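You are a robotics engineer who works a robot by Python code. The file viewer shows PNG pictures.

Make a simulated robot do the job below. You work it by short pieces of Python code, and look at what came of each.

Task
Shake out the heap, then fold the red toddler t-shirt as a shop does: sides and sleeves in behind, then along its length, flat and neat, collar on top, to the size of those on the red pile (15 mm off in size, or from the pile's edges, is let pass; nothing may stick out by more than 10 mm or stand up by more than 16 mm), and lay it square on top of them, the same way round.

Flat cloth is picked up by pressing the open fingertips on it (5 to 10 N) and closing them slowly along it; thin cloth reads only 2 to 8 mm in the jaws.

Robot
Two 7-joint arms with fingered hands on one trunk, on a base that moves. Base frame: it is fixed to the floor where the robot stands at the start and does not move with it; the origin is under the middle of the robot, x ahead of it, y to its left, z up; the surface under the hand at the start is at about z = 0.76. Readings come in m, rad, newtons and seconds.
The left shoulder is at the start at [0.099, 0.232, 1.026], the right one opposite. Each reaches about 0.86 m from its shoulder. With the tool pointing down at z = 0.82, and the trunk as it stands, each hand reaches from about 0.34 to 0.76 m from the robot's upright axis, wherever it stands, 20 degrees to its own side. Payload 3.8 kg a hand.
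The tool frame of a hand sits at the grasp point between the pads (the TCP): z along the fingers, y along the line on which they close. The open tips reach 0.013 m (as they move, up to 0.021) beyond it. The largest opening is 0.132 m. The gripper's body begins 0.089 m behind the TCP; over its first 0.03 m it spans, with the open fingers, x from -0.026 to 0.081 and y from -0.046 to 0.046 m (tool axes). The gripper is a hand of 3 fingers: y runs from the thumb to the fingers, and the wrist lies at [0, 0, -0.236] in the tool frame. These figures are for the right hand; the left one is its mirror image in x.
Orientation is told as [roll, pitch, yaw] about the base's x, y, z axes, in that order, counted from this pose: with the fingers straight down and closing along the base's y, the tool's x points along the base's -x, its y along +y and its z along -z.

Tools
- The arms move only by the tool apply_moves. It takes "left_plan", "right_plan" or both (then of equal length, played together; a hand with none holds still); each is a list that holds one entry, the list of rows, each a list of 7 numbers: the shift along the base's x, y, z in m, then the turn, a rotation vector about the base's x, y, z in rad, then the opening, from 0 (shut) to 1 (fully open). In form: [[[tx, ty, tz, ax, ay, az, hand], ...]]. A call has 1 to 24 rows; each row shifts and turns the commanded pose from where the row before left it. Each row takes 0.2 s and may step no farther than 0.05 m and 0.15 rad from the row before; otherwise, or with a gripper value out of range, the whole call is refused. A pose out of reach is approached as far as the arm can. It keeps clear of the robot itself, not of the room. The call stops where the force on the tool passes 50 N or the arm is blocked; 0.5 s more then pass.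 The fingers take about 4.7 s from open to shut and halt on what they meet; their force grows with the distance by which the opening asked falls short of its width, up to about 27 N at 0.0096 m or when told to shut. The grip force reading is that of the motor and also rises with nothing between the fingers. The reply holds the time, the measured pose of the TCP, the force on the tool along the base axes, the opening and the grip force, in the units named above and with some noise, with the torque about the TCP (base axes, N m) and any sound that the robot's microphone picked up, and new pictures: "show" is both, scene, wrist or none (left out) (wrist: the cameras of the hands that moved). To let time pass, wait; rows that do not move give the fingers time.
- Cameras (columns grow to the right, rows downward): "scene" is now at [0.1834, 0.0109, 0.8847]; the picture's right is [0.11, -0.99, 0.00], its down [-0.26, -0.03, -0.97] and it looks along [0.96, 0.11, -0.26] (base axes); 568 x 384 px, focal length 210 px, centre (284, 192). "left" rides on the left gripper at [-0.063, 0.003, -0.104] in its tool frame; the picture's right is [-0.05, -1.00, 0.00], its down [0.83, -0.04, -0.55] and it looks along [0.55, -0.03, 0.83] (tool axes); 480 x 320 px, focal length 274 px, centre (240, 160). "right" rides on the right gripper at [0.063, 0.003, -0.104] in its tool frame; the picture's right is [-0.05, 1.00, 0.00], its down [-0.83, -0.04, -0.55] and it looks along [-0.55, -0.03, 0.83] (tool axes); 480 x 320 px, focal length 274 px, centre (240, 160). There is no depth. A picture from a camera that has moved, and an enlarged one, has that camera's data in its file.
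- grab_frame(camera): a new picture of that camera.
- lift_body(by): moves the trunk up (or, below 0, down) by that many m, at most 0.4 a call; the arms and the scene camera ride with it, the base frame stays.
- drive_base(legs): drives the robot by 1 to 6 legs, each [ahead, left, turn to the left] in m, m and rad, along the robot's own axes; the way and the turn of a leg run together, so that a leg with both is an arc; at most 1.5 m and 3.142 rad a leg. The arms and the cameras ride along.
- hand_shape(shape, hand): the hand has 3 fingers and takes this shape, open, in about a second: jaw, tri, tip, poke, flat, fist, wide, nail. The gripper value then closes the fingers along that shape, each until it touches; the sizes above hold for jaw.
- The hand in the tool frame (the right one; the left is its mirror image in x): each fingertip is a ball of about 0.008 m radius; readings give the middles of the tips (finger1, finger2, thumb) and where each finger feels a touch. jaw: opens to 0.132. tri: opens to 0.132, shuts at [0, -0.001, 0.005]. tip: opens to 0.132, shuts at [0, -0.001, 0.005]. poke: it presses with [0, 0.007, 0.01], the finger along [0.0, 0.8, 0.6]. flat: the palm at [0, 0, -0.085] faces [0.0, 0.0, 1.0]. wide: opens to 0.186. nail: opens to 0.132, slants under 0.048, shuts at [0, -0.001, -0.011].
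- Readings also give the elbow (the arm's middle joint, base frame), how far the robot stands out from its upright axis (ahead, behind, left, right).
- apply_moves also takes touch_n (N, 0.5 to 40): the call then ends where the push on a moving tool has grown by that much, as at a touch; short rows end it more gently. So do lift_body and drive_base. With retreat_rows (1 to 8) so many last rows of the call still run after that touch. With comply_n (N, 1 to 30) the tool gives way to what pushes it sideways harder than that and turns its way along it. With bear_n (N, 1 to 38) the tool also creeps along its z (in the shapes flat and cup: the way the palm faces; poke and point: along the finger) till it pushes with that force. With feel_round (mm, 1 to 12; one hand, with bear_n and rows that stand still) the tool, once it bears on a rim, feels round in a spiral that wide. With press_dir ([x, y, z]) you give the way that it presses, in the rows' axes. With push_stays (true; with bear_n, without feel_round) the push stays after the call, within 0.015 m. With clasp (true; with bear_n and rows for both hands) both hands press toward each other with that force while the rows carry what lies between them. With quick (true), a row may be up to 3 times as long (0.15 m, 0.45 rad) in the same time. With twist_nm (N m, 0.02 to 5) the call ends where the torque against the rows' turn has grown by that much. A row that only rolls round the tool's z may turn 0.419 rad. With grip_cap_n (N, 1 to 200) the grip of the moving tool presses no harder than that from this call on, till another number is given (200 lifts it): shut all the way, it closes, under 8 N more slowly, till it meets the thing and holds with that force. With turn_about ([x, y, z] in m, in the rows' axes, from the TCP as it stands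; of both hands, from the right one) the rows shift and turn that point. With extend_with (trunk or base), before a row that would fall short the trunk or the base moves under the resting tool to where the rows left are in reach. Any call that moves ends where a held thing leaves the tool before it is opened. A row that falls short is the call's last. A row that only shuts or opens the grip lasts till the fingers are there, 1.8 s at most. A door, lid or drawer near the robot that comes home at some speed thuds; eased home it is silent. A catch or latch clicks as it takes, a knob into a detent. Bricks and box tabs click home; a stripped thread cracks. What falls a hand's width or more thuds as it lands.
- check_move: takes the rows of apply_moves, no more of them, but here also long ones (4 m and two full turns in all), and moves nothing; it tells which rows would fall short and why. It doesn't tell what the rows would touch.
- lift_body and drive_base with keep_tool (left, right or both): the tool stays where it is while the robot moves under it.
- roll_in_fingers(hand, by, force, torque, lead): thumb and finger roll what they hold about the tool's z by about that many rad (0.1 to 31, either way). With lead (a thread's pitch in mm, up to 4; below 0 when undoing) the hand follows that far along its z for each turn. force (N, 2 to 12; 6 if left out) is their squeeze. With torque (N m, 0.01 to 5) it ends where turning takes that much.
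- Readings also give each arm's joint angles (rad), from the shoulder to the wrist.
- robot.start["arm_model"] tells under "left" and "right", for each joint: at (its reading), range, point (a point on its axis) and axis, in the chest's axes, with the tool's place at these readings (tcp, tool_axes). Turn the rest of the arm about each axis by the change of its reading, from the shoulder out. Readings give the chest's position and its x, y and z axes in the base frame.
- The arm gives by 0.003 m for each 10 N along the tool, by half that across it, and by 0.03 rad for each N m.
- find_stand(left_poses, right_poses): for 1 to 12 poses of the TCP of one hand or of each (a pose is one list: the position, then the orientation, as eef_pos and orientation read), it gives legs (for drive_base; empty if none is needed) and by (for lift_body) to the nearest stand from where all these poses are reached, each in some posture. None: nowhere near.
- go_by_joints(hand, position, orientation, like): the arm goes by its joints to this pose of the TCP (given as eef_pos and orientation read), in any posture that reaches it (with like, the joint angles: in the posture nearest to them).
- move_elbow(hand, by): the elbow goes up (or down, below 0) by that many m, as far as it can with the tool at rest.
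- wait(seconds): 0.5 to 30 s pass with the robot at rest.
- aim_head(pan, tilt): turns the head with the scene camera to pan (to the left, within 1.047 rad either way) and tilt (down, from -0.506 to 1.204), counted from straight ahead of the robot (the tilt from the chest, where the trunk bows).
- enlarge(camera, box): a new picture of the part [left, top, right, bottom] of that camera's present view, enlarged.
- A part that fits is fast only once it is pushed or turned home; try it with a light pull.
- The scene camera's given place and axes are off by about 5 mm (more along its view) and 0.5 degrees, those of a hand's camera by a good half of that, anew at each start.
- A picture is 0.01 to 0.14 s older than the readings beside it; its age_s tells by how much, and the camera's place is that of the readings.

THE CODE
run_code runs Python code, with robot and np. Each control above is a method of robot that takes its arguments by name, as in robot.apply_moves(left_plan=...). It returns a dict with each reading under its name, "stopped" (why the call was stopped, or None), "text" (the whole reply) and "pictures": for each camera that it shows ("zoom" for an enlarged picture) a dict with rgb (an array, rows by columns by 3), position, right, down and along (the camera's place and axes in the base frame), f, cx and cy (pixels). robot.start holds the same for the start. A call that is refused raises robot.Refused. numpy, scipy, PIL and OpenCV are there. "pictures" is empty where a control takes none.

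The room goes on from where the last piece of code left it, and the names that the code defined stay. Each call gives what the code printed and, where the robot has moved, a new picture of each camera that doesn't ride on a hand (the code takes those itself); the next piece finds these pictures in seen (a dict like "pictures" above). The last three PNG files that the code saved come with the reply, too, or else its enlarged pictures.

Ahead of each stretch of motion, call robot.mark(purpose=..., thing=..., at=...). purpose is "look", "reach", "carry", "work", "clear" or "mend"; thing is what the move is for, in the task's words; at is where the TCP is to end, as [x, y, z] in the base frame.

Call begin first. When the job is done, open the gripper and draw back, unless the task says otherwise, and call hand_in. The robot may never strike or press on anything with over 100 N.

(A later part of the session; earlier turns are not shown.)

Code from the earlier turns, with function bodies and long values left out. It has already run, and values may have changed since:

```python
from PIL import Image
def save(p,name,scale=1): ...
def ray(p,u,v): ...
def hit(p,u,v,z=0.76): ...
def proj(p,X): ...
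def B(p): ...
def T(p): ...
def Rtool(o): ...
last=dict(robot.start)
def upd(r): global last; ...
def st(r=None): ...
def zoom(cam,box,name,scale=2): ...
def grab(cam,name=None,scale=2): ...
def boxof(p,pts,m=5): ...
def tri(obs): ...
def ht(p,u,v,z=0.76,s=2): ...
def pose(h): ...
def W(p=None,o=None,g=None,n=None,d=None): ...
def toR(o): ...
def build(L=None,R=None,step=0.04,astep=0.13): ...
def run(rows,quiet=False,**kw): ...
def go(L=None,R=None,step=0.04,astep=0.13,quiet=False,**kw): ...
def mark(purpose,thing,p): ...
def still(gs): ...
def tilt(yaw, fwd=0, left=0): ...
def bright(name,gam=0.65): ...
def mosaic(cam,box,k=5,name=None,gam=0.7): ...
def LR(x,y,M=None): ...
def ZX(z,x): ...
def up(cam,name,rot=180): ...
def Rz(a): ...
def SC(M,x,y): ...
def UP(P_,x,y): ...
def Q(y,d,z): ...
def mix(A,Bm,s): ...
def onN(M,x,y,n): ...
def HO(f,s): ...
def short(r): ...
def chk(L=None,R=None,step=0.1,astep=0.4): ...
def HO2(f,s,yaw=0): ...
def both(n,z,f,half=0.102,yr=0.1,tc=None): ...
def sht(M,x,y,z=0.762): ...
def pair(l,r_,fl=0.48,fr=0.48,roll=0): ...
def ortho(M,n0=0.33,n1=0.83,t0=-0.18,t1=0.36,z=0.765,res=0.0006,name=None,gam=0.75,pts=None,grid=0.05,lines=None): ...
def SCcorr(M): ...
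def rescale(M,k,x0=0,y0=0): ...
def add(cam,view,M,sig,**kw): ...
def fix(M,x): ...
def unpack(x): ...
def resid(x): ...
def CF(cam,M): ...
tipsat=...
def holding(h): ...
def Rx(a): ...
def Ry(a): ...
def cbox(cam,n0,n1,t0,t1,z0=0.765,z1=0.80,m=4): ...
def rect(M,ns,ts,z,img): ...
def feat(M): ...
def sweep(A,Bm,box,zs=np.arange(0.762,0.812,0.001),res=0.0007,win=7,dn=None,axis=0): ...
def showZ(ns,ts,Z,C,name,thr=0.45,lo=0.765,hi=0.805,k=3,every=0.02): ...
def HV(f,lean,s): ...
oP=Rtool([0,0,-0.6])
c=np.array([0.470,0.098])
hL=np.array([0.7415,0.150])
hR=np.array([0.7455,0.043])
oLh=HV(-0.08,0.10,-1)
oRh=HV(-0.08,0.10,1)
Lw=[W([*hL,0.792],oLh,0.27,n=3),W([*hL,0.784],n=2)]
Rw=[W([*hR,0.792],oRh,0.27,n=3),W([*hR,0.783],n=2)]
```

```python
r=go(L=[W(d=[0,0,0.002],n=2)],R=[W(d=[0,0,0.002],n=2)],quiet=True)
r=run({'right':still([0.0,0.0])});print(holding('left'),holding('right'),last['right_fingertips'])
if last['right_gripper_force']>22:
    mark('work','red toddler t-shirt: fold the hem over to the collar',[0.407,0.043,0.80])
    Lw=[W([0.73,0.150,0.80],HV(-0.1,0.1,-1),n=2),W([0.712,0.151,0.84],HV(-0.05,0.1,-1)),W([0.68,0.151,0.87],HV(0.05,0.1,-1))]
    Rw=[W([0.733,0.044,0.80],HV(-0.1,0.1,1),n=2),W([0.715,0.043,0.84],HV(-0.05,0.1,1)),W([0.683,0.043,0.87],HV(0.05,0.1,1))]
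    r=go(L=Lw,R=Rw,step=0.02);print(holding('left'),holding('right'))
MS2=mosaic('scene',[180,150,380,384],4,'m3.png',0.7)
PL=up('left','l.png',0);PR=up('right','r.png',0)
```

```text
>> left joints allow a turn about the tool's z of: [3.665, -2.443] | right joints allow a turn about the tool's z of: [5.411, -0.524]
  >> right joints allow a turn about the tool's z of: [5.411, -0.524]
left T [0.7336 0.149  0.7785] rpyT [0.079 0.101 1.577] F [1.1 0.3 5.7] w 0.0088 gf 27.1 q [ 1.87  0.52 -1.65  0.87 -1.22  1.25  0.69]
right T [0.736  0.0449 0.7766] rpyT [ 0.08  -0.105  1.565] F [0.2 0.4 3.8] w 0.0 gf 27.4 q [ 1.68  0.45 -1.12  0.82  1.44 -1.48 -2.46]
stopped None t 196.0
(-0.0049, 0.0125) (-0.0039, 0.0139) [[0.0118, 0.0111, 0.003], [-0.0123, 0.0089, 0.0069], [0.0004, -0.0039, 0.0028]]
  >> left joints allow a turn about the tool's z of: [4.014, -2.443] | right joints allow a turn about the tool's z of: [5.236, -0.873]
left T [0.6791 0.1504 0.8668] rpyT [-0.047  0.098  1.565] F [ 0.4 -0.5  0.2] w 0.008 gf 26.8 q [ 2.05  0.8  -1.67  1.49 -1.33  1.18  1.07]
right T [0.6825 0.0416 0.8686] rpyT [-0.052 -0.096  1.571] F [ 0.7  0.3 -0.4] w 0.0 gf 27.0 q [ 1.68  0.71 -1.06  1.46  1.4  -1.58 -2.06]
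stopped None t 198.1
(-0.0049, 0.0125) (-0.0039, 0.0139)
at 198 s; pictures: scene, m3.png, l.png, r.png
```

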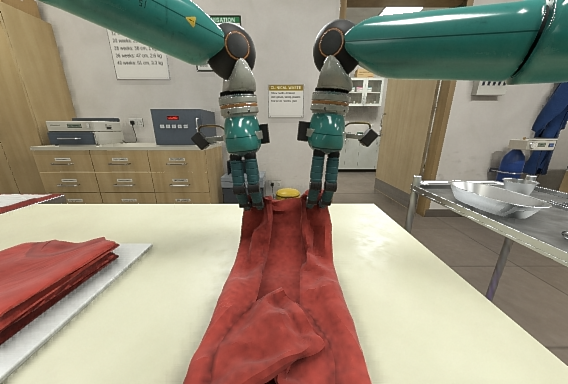

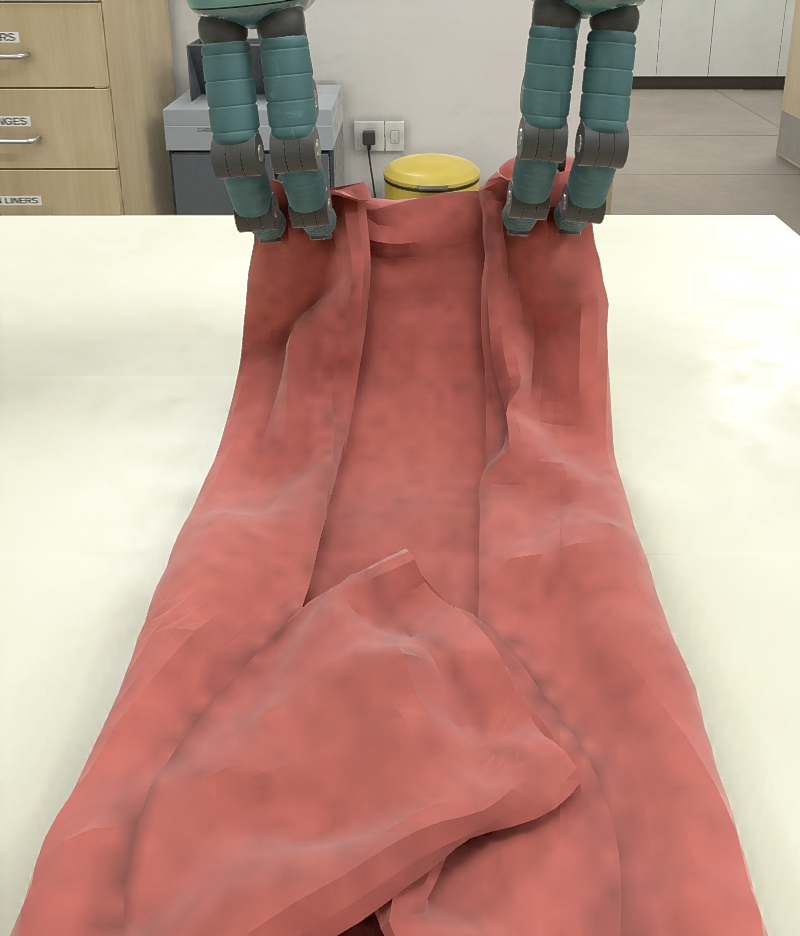

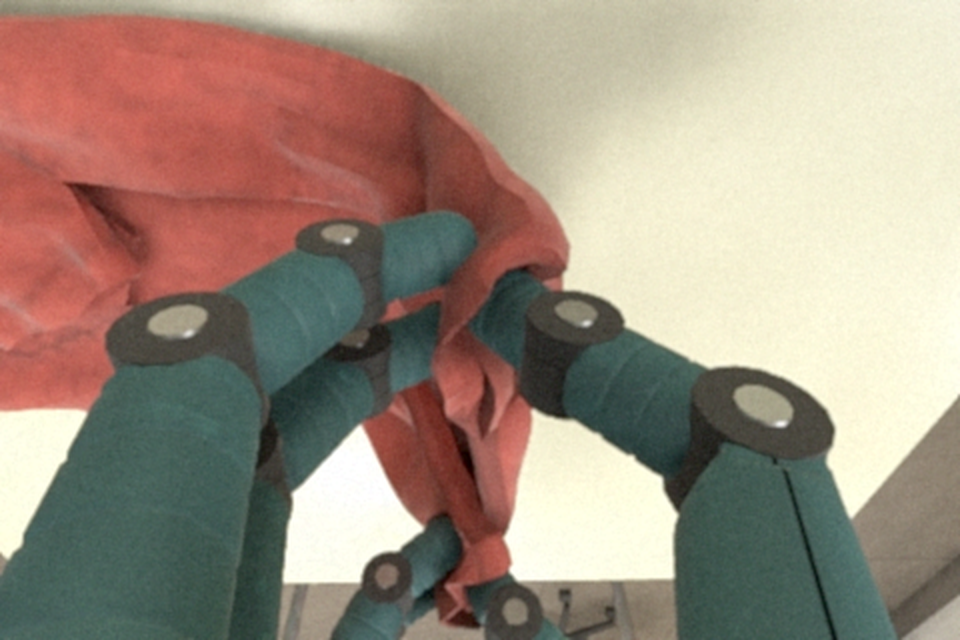

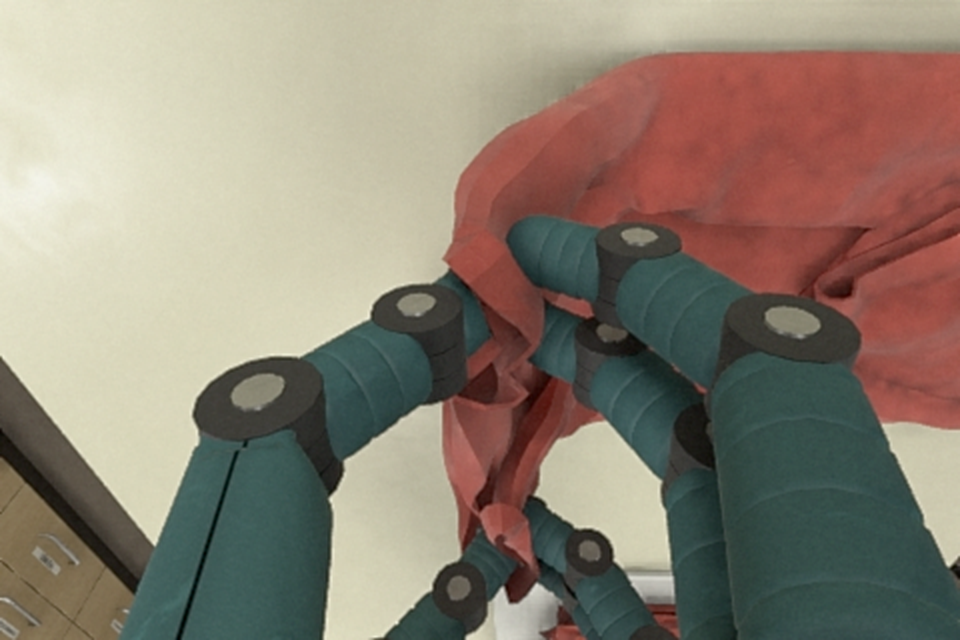

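```python
r=upd(robot.drive_base(legs=[[-0.17,0.0,0.006]]));st();print(last['robot x, y, heading'],T([*last['robot x, y, heading'][:2],0]))
print(holding('left'),holding('right'))
MS2=mosaic('scene',[210,150,360,300],6,'m3.png',0.7)
PL=up('left','l.png',0);PR=up('right','r.png',0)
```

```text
left T [0.5031 0.1562 0.8687] rpyT [-0.054  0.099  1.572] F [-0.4 -0.3  0.7] w 0.008 gf 27.2 q [ 2.05  0.8  -1.67  1.49 -1.34  1.18  1.07]
right T [0.5074 0.047  0.8705] rpyT [-0.056 -0.096  1.58 ] F [ 0.   0.4 -0.2] w 0.0 gf 27.1 q [ 1.68  0.71 -1.06  1.46  1.4  -1.58 -2.06]
stopped None t 199.8
[-0.0353, 0.1041, -0.185] [-0.0543  0.0956  0.    ]
(-0.0049, 0.0125) (-0.0039, 0.0139)
at 200 s; pictures: scene, m3.png, l.png, r.png
```

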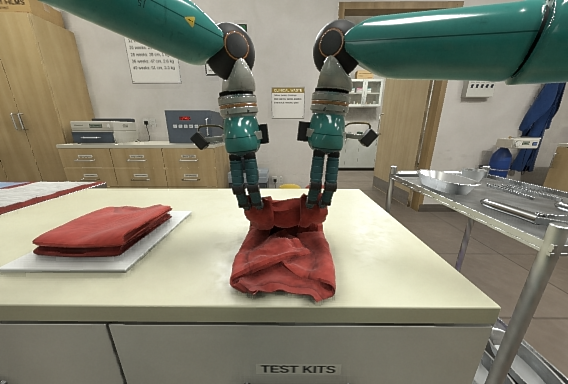

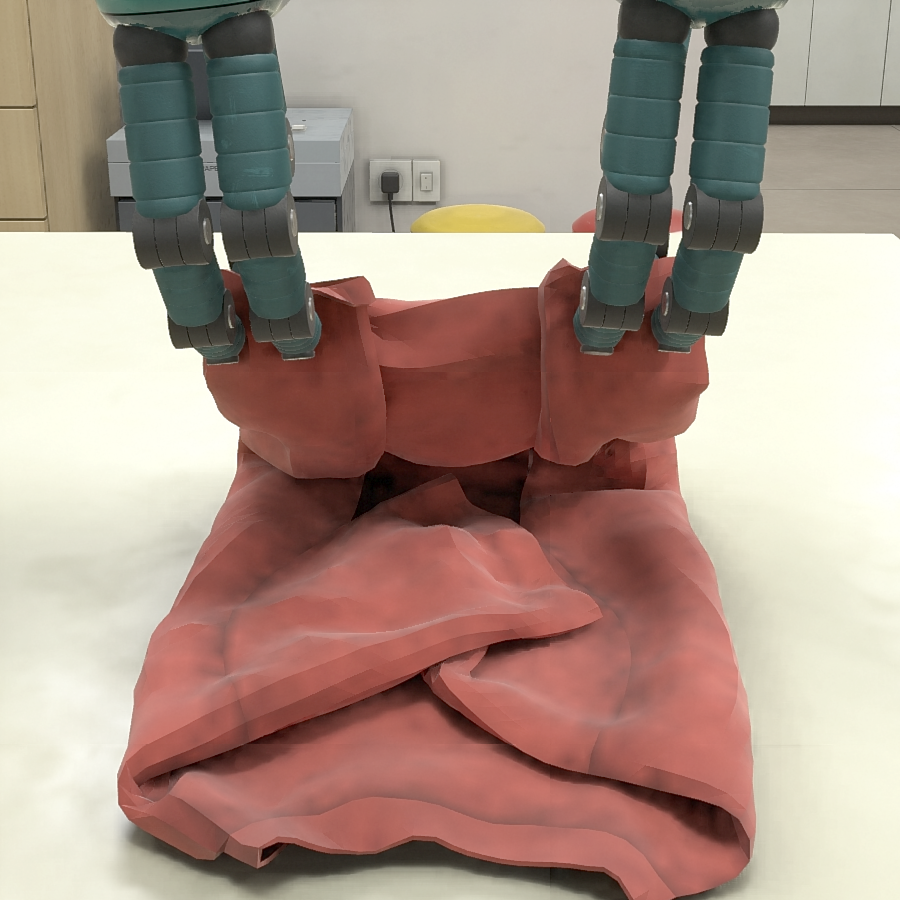

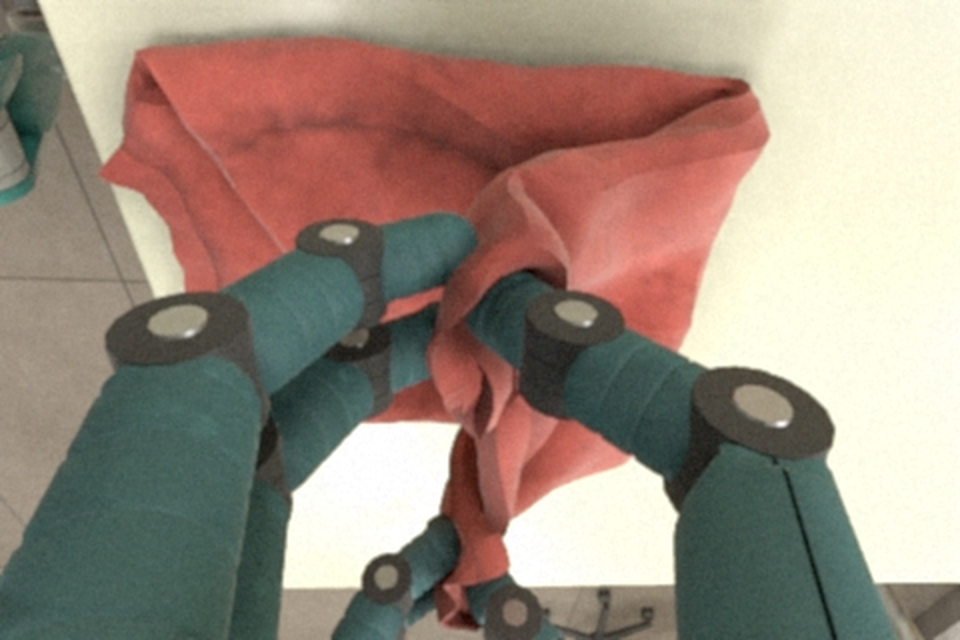

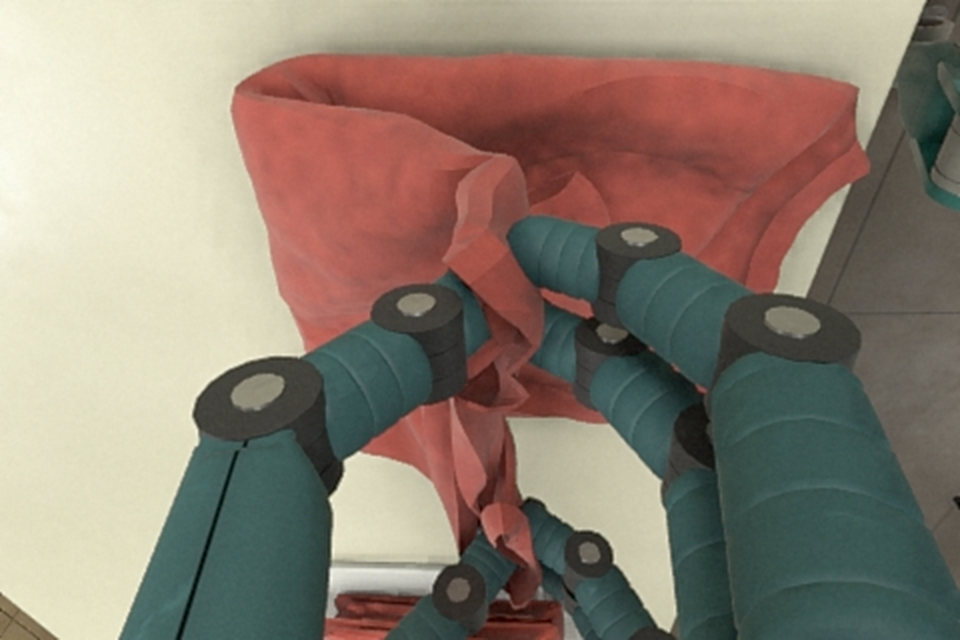

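```python
Lw=[W([0.46,0.155,0.853],HV(0.25,0.1,-1)),W([0.422,0.154,0.822],HV(0.42,0.1,-1))]
Rw=[W([0.463,0.046,0.853],HV(0.25,0.1,1)),W([0.423,0.045,0.822],HV(0.42,0.1,1))]
if chk(L=Lw+[W([0.40,0.154,0.795],HV(0.5,0.1,-1))],R=Rw+[W([0.40,0.045,0.795],HV(0.5,0.1,1))],step=0.03):
    r=go(L=Lw,R=Rw,step=0.015);print(holding('left'),holding('right'))
    PL=up('left','l.png',0);PR=up('right','r.png',0)
    a=ortho(CF('left',PL),0.34,0.62,0.10,0.22,0.776,0.0004,grid=0.02,pts=tipsat('left',0));b=ortho(CF('right',PR),0.34,0.62,-0.02,0.10,0.776,0.0004,grid=0.02,pts=tipsat('right',0))
    Image.fromarray(np.hstack([a,b])).save('o1.png')
```

```text
['every row is in reach']
  >> left joints allow a turn about the tool's z of: [5.585, -2.094] | right joints allow a turn about the tool's z of: [5.236, -2.443]
left T [0.424  0.1539 0.8201] rpyT [-0.415  0.094  1.535] F [ 0.2 -0.6  0.3] w 0.0076 gf 26.9 q [ 2.05  0.87 -1.83  2.12 -2.12  1.06  1.88]
right T [0.4254 0.0453 0.8195] rpyT [-0.414 -0.09   1.611] F [ 0.6  0.3 -0.2] w 0.0 gf 27.1 q [ 1.49  0.83 -1.18  2.11  0.89 -1.51 -1.58]
stopped None t 202.4
(-0.0049, 0.0125) (-0.0039, 0.0139)
at 203 s; pictures: scene, l.png, r.png, o1.png
```

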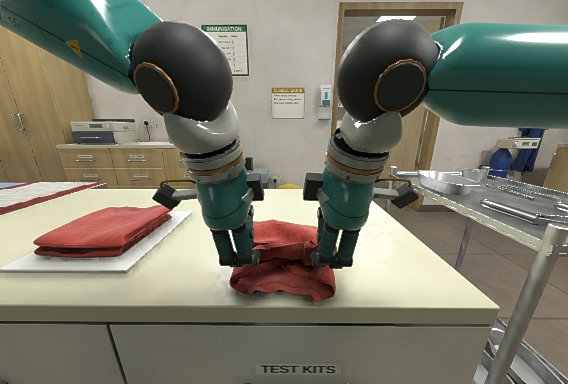

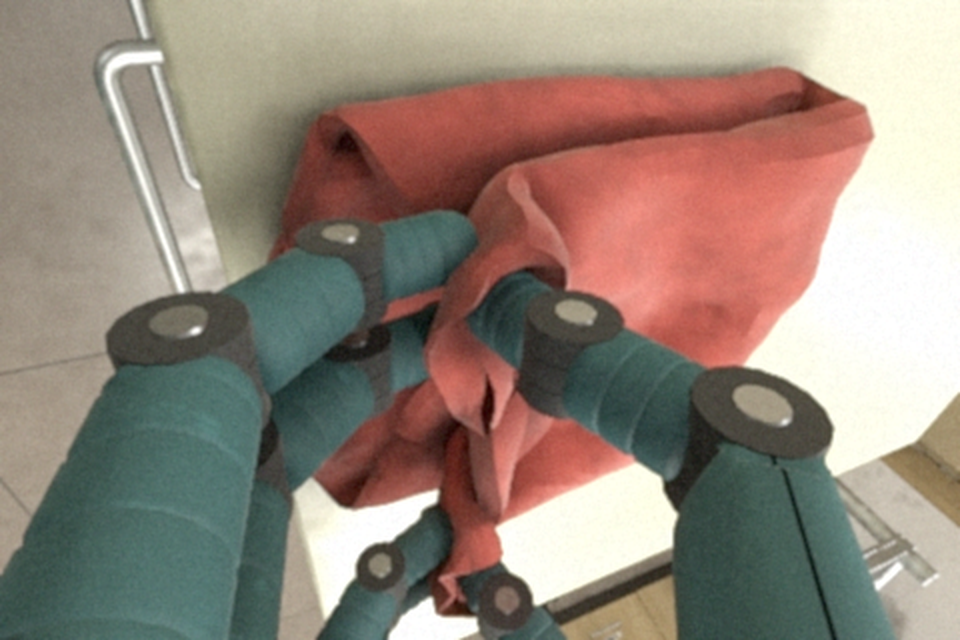

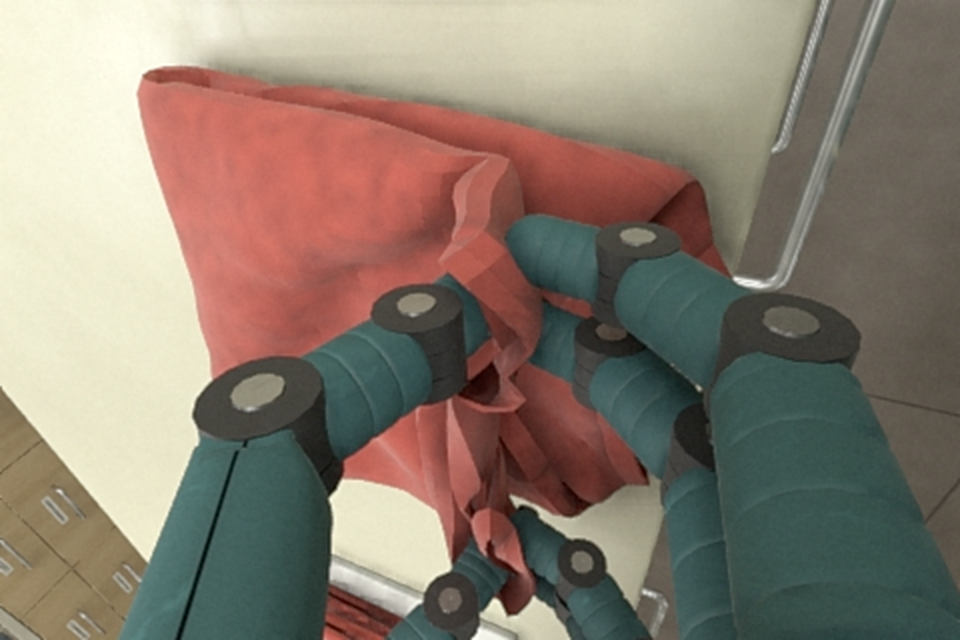

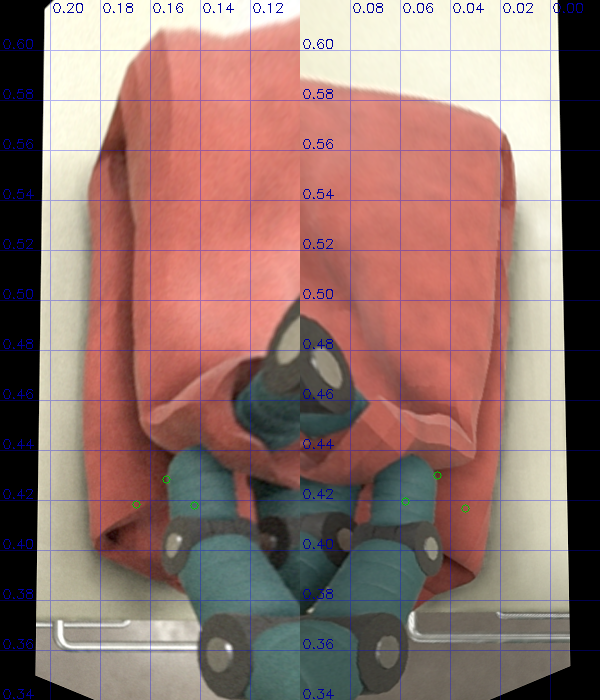

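```python
Lw=[W([0.420,0.1545,0.799],HV(0.45,0.1,-1),n=3)];Rw=[W([0.420,0.0455,0.799],HV(0.45,0.1,1),n=3)]
r=go(L=Lw,R=Rw,quiet=True)
mark('clear','red toddler t-shirt: let the hem go',[0.50,0.03,0.90])
def two(n,half,z,f,g=None,k=None,tc=0.1,lean=0.1,dn=0):
    return W([n+dn,tc+half,z],HV(f,lean,-1),g,n=k),W([n-dn,tc-half,z],HV(f,lean,1),g,n=k)
def split(path): return [list(x) for x in zip(*path)]
Lw,Rw=split([two(0.408,0.0545,0.805,0.3,0.28,5),two(0.385,0.0545,0.808,0.2,None,3),two(0.39,0.06,0.85,0.15,0.7,2),two(0.47,0.075,0.93,0.0)])
if chk(L=Lw,R=Rw,step=0.03):
    r=go(L=Lw,R=Rw,step=0.03)
    ML2=mosaic('left',cbox('left',0.36,0.60,0.0,0.20),3,'m1.png',0.8);MR2=mosaic('right',cbox('right',0.36,0.60,0.0,0.20),3,'m2.png',0.8)
    MS2=mosaic('scene',[215,205,350,310],6,'m3.png',0.7)
```

```text
>> left joints allow a turn about the tool's z of: [5.76, -2.094] | right joints allow a turn about the tool's z of: [4.887, -2.618]
['every row is in reach']
  >> left joints allow a turn about the tool's z of: [4.014, -2.443] | right joints allow a turn about the tool's z of: [4.887, -0.873]
left T [0.4696 0.1749 0.9307] rpyT [0.007 0.098 1.567] F [0.4 0.3 0.1] w 0.0895 gf 0.1 q [ 2.15  0.92 -1.64  1.62 -1.22  1.28  1.07]
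right T [0.4697 0.0247 0.9295] rpyT [ 0.002 -0.101  1.569] F [ 0.4 -0.  -0.4] w 0.0886 gf 0.0 q [ 1.71  0.82 -0.98  1.62  1.54 -1.7  -1.98]
stopped None t 207.2
at 207 s; pictures: scene, m1.png, m2.png, m3.png
```

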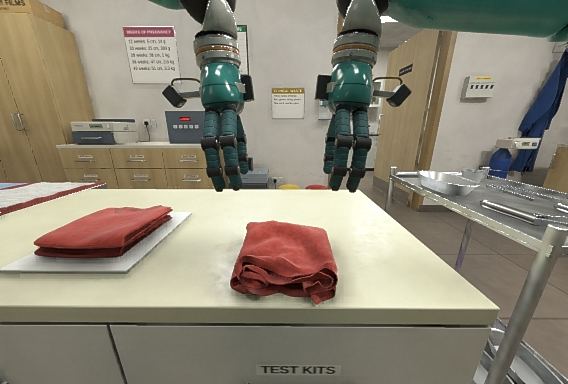

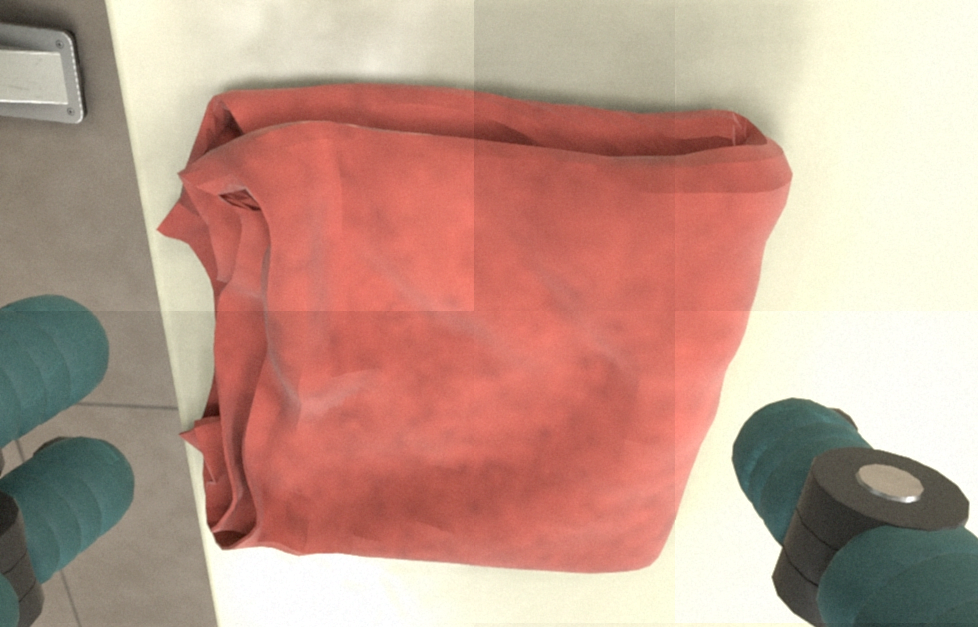

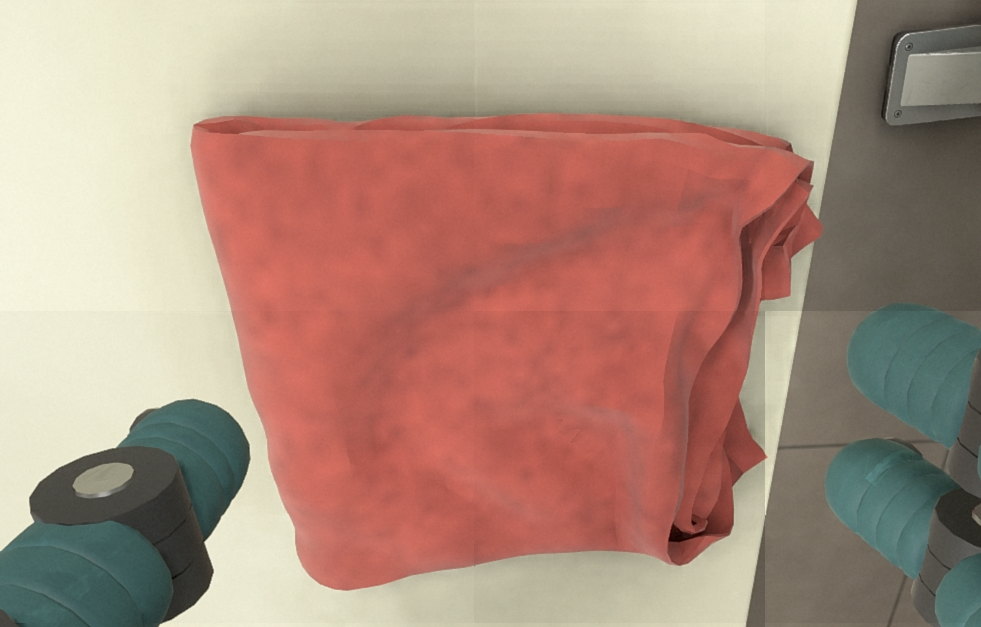

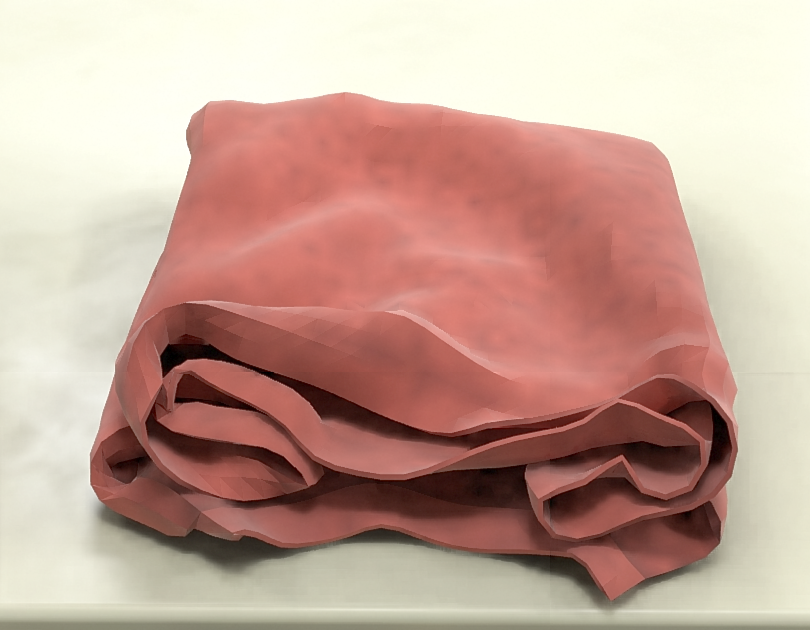

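```python
Sx=CF('scene',MS2);Lx=CF('left',ML2);Rx_=CF('right',MR2)
print('neckL',tri([(Lx,157,230),(Rx_,766,457),(Sx,240,533)]))
print('neckR',tri([(Lx,180,434),(Rx_,822,235),(Sx,612,600)]))
print('foldL top',tri([(Lx,788,175),(Rx_,325,585),(Sx,205,104)]))
print('foldR top',tri([(Lx,655,565),(Rx_,193,135),(Sx,660,150)]))
print('hem bump',tri([(Lx,298,415),(Rx_,690,400),(Sx,400,311)]))
print('shoulderL',tri([(Lx,218,97),(Sx,92,465)]))
print('shoulderR',tri([(Rx_,790,145),(Sx,722,520)]))
a=ortho(Lx,0.35,0.61,-0.01,0.21,0.782,0.0004,grid=0.02);b=ortho(Rx_,0.35,0.61,-0.01,0.21,0.782,0.0004,grid=0.02)
Image.fromarray(np.hstack([a,b])).save('o1.png')
```

```text
neckL (array([0.3831, 0.1437, 0.7802]), array([0.002 , 0.0027, 0.0012]))
neckR (array([0.3744, 0.0594, 0.7713]), array([0.0017, 0.0033, 0.0022]))
foldL top (array([0.5572, 0.1785, 0.8062]), array([0.0024, 0.0019, 0.001 ]))
foldR top (array([0.5621, 0.0152, 0.7872]), array([0.0014, 0.0011, 0.0016]))
hem bump (array([0.4243, 0.1007, 0.8105]), array([0.004, 0.004, 0.006]))
shoulderL (array([0.4045, 0.1828, 0.7794]), array([0.0001, 0.0001]))
shoulderR (array([0.3923, 0.0305, 0.7755]), array([0.0011, 0.0011]))
at 207 s; pictures: o1.png
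```

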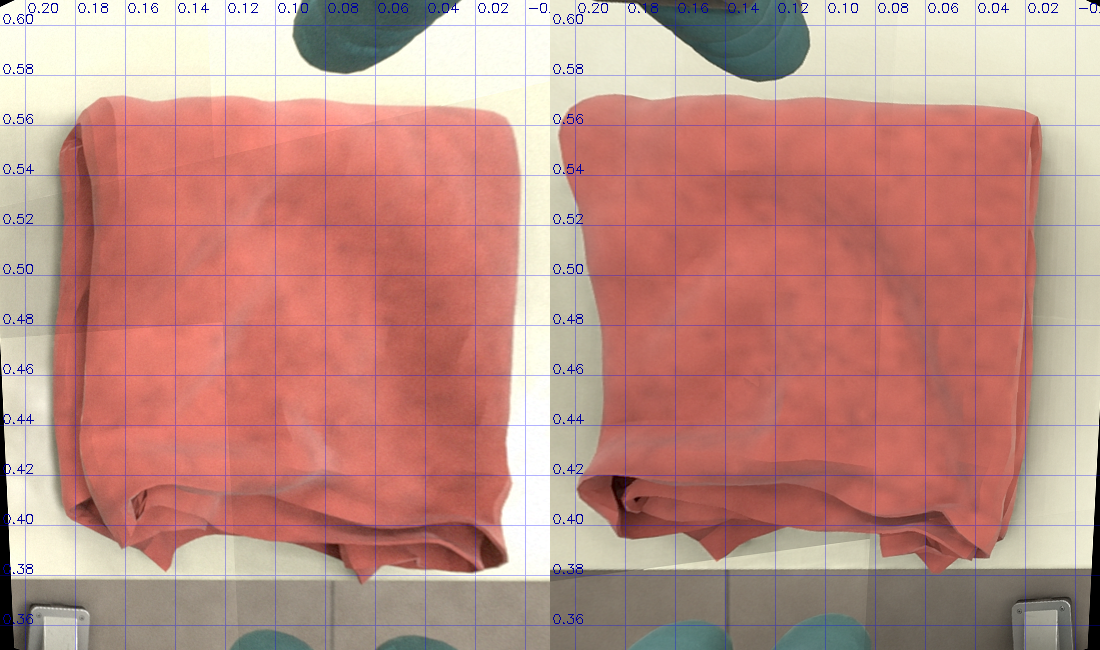

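```python
mark('work','red toddler t-shirt: crease the fold',[0.552,0.04,0.785])
Lw,Rw=split([two(0.53,0.064,0.87,0.0,0.06,5,lean=0.05),two(0.551,0.059,0.825,0.0,None,4,lean=0.04),two(0.551,0.059,0.793,0.0,None,3,lean=0.04)])
if chk(L=Lw+[W([0.551,0.159,0.778])],R=Rw+[W([0.551,0.041,0.778])],step=0.03):
    r=go(L=Lw,R=Rw,step=0.03)
    rows=still([0.06]*5);r=run({'left':rows,'right':rows},bear_n=6)
    MS2=mosaic('scene',[215,205,350,310],6,'m2.png',0.7)
    Lw,Rw=split([two(0.551,0.059,0.83,0.0,None,3,lean=0.04),two(0.50,0.058,0.86,0.03,None,2,lean=0.04)])
    r=go(L=Lw,R=Rw,step=0.03)
    MS2=mosaic('scene',[215,205,350,310],6,'m3.png',0.7)
    PL=grab('left');PR=grab('right')
    a=ortho(CF('left',PL),0.35,0.61,0.09,0.21,0.78,0.0004,grid=0.02);b=ortho(CF('right',PR),0.35,0.61,-0.01,0.11,0.78,0.0004,grid=0.02)
    Image.fromarray(np.hstack([a,b])).save('o1.png')
```

```text
['every row is in reach']
  >> left joints allow a turn about the tool's z of: [3.84, -2.269] | right joints allow a turn about the tool's z of: [5.411, -0.698]
left T [0.5513 0.1591 0.7924] rpyT [0.    0.038 1.574] F [-0.1 -0.1  1. ] w 0.0076 gf 0.1 q [ 1.94  0.59 -1.72  1.09 -1.29  1.19  0.85]
right T [0.5515 0.0416 0.7928] rpyT [ 0.    -0.038  1.571] F [ 0.6 -0.2  0. ] w 0.0076 gf 0.1 q [ 1.66  0.55 -1.15  1.09  1.37 -1.5  -2.27]
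stopped None t 210.1
  >> left joints allow a turn about the tool's z of: [3.84, -2.269] | right joints allow a turn about the tool's z of: [5.411, -0.698]
left T [0.551  0.1587 0.7878] rpyT [0.    0.038 1.574] F [0.3 0.1 2.9] w 0.0078 gf 0.2 q [ 1.94  0.59 -1.72  1.08 -1.3   1.18  0.85]
right T [0.5518 0.0416 0.7832] rpyT [ 0.    -0.038  1.569] F [0.3 0.2 3. ] w 0.008 gf 0.2 q [ 1.65  0.54 -1.15  1.07  1.36 -1.49 -2.28]
stopped None t 211.6
  >> left joints allow a turn about the tool's z of: [4.014, -2.269] | right joints allow a turn about the tool's z of: [5.061, -0.873]
left T [0.4999 0.1584 0.8589] rpyT [-0.035  0.037  1.572] F [0.3 0.6 0.4] w 0.0082 gf 0.1 q [ 2.08  0.77 -1.71  1.48 -1.33  1.2   1.09]
right T [0.4996 0.042  0.8585] rpyT [-0.03  -0.04   1.571] F [ 0.3  0.1 -0.4] w 0.0069 gf 0.0 q [ 1.68  0.7  -1.08  1.48  1.4  -1.62 -2.03]
stopped None t 213.1
at 213 s; pictures: scene, m2.png, m3.png, o1.png
```

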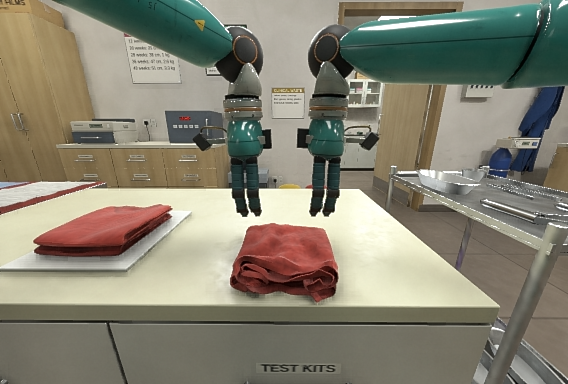

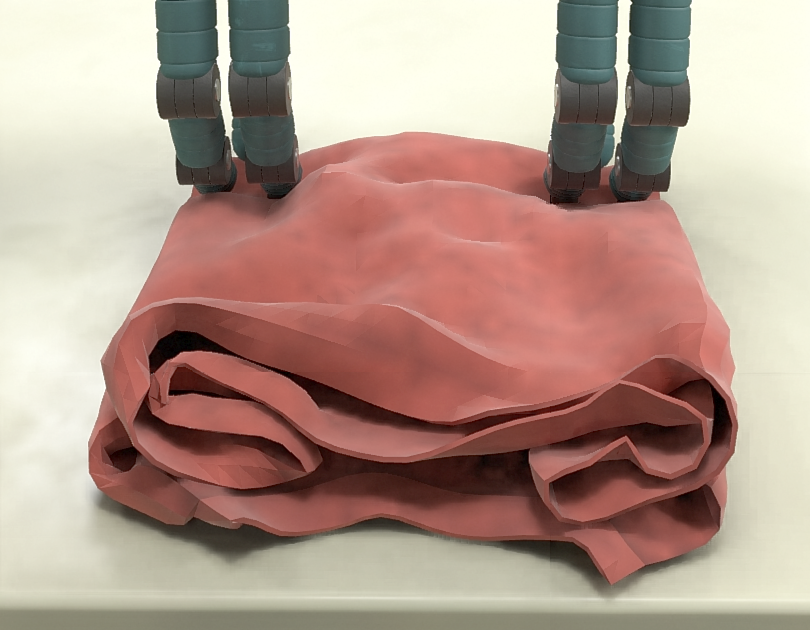

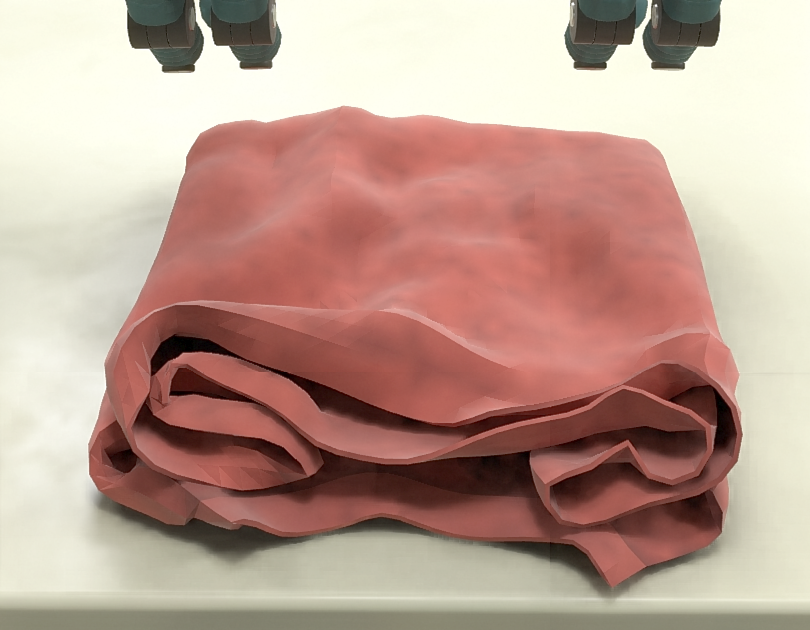

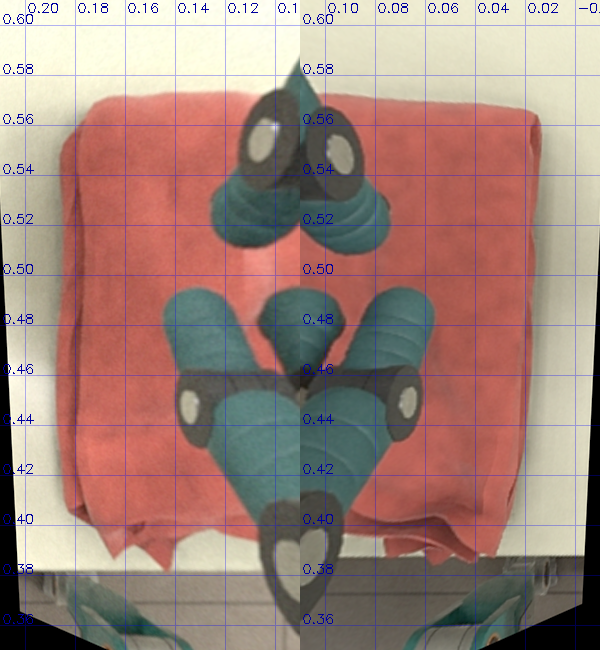

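```python
mark('work','red toddler t-shirt: slide the open end over the edge',[0.385,0.045,0.785])
Lw,Rw=split([two(0.455,0.055,0.82,0.05,None,2,lean=0.04),two(0.452,0.055,0.787,0.05,None,3,lean=0.04)])
if chk(L=Lw+[W([0.385,0.155,0.78])],R=Rw+[W([0.385,0.045,0.78])],step=0.03):
    r=go(L=Lw,R=Rw,step=0.03)
    def shift(d,k,g): return [[float(x) for x in B(d)/k]+[0.,0,0,g] for _ in range(k)]
    rows=still([0.06]*4)+shift([-0.02,0,0],4,0.06);r=run({'left':rows,'right':rows},bear_n=3)
    MS2=mosaic('scene',[215,205,350,330],6,'m3.png',0.7)
    PL=grab('left');PR=grab('right')
    a=ortho(CF('left',PL),0.33,0.61,0.09,0.21,0.78,0.0004,grid=0.02);b=ortho(CF('right',PR),0.33,0.61,-0.01,0.11,0.78,0.0004,grid=0.02)
    Image.fromarray(np.hstack([a,b])).save('o1.png')
```

```text
['every row is in reach']
  >> left joints allow a turn about the tool's z of: [4.189, -1.745] | right joints allow a turn about the tool's z of: [5.236, -1.047]
left T [0.4526 0.1549 0.7873] rpyT [-0.047  0.042  1.566] F [-0.   0.2  1.8] w 0.0082 gf 0.1 q [ 1.99  0.76 -1.78  1.66 -1.5   1.05  1.28]
right T [0.4521 0.0446 0.7874] rpyT [-0.054 -0.04   1.571] F [0.9 0.1 0.4] w 0.0067 gf 0.0 q [ 1.54  0.72 -1.16  1.67  1.27 -1.51 -1.88]
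stopped None t 214.6
  >> left joints allow a turn about the tool's z of: [4.363, -1.571] | right joints allow a turn about the tool's z of: [5.061, -1.222]
left T [0.4325 0.1548 0.7857] rpyT [-0.047  0.042  1.567] F [1.3 0.2 2.7] w 0.008 gf 0.1 q [ 2.    0.78 -1.8   1.74 -1.54  1.04  1.36]
right T [0.4329 0.0451 0.7833] rpyT [-0.056 -0.042  1.572] F [2.1 0.3 3.5] w 0.0105 gf 5.5 q [ 1.52  0.73 -1.16  1.74  1.25 -1.52 -1.83]
stopped None t 216.7
at 217 s; pictures: scene, m3.png, o1.png
```

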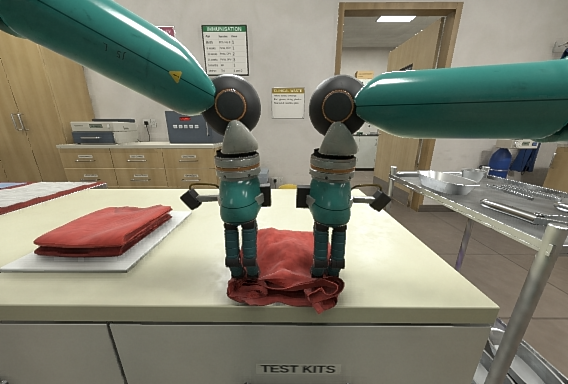

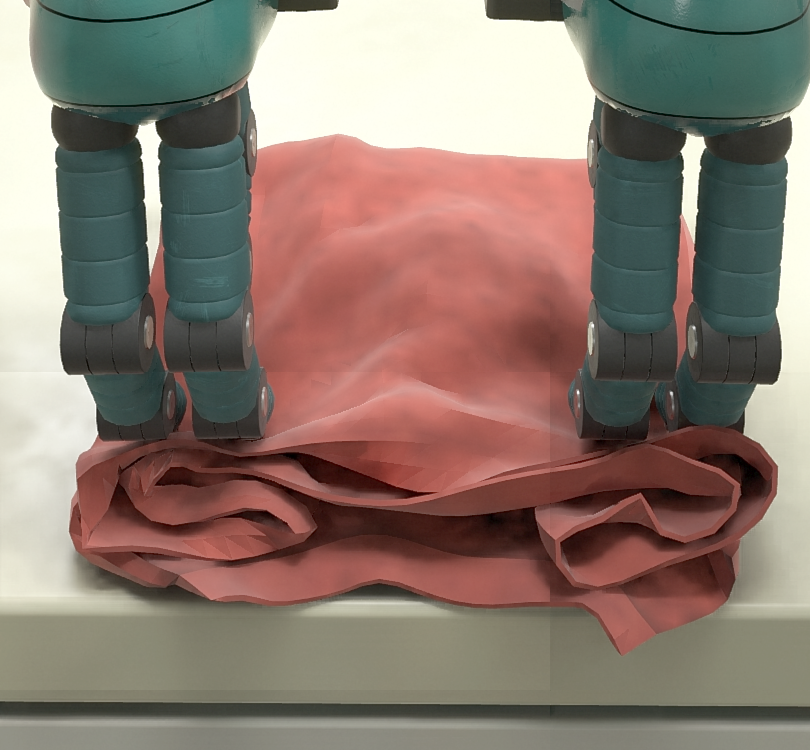

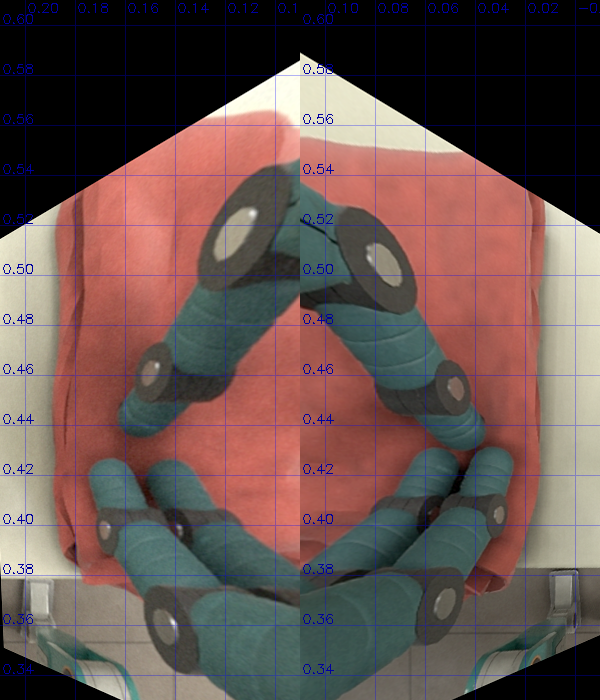

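```python
rows=shift([-0.045,0,0],7,0.06);r=run({'left':rows,'right':rows},bear_n=3)
mark('reach','red toddler t-shirt: the open end, all layers',[0.352,0.045,0.782])
Lw,Rw=split([two(0.388,0.055,0.815,0.08,None,2,lean=0.06),two(0.37,0.057,0.865,0.25,0.7,3,lean=0.1)])
r=go(L=Lw,R=Rw,step=0.03)
MS2=mosaic('scene',[205,215,365,345],5,'m3.png',0.7)
PL=up('left','l.png',0);PR=grab('right')
a=ortho(CF('left',PL),0.27,0.55,0.07,0.21,0.775,0.0004,grid=0.02);b=ortho(CF('right',PR),0.27,0.55,-0.01,0.13,0.775,0.0004,grid=0.02)
Image.fromarray(np.hstack([a,b])).save('o1.png')
```

```text
>> left joints allow a turn about the tool's z of: [4.538, -1.396] | right joints allow a turn about the tool's z of: [4.887, -1.396]
left T [0.3877 0.1549 0.7851] rpyT [-0.047  0.044  1.567] F [ 1.2 -0.3  3.9] w 0.0078 gf 0.1 q [ 2.    0.81 -1.81  1.92 -1.63  1.03  1.52]
right T [0.3877 0.0446 0.7827] rpyT [-0.056 -0.042  1.571] F [1.8 0.1 3.1] w 0.0042 gf 0.8 q [ 1.49  0.76 -1.17  1.92  1.22 -1.54 -1.69]
stopped None t 219.0
  >> left joints allow a turn about the tool's z of: [4.887, -1.222] | right joints allow a turn about the tool's z of: [4.712, -1.571]
left T [0.3687 0.1566 0.8645] rpyT [-0.251  0.098  1.545] F [-0.   0.1  0. ] w 0.0895 gf 0.0 q [ 2.14  0.95 -1.76  2.22 -1.81  1.08  1.78]
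right T [0.3694 0.0436 0.8633] rpyT [-0.25  -0.096  1.599] F [ 0.7  0.  -0.4] w 0.0903 gf 0.0 q [ 1.56  0.86 -1.09  2.21  1.18 -1.61 -1.52]
stopped None t 220.6
at 221 s; pictures: scene, m3.png, l.png, o1.png
```

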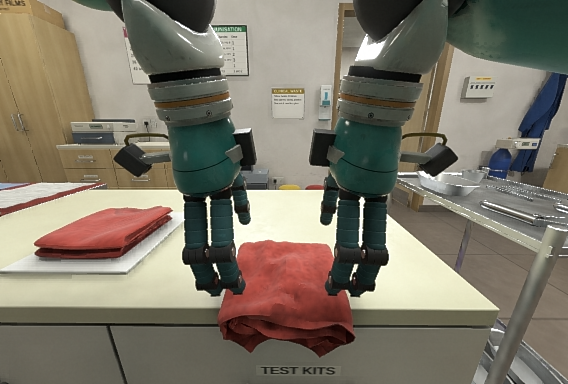

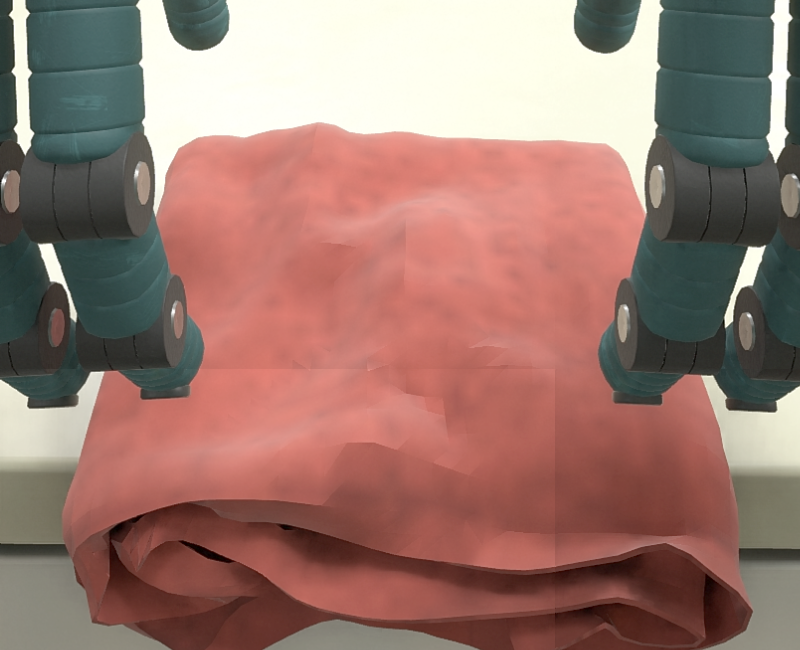

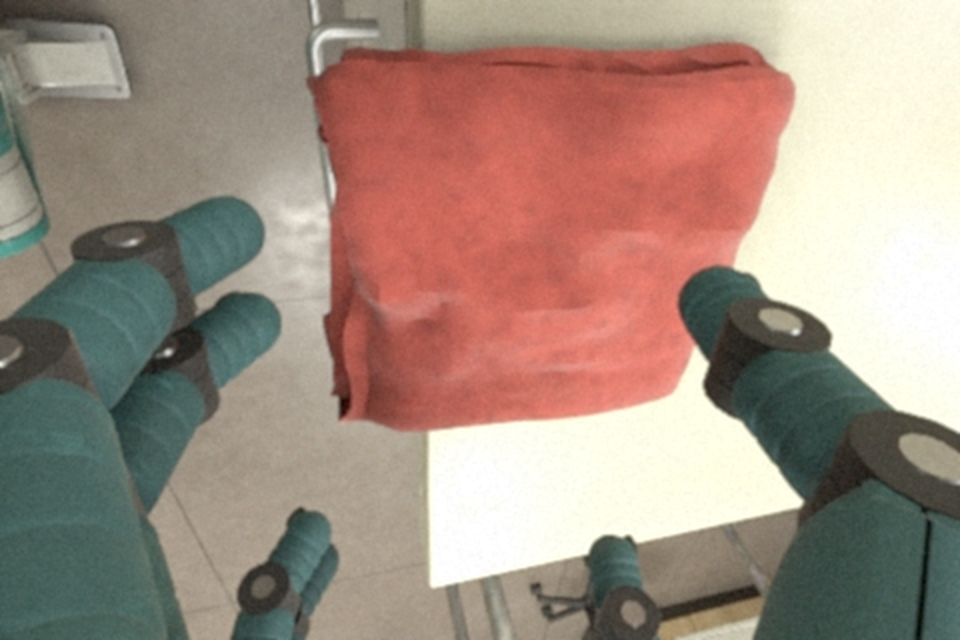

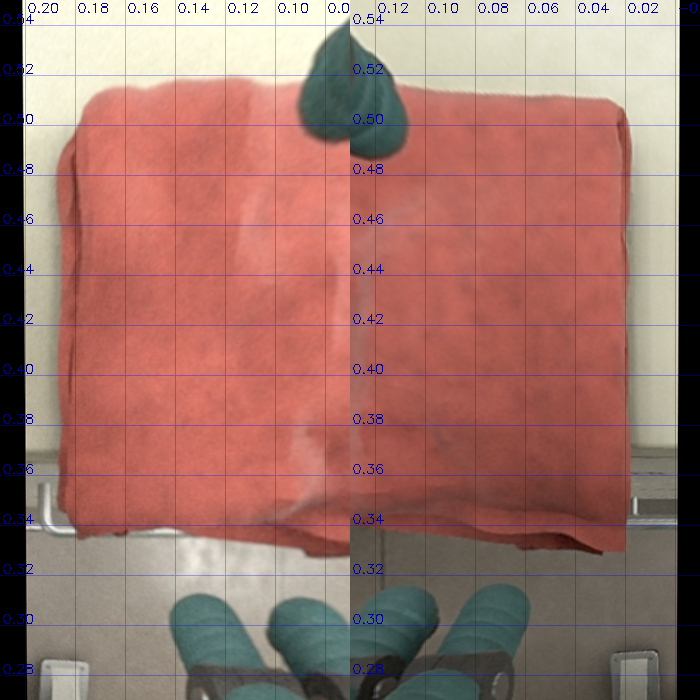

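```python
MS2=mosaic('scene',[205,300,365,365],6,'m3.png',0.6)
ML2=mosaic('left',[140,10,230,220],5,'m1.png',0.8);MR2=mosaic('right',cbox('right',0.31,0.39,0.0,0.20,0.73,0.80),5,'m2.png',0.8)
```

```text
at 221 s; pictures: m3.png, m1.png, m2.png
```

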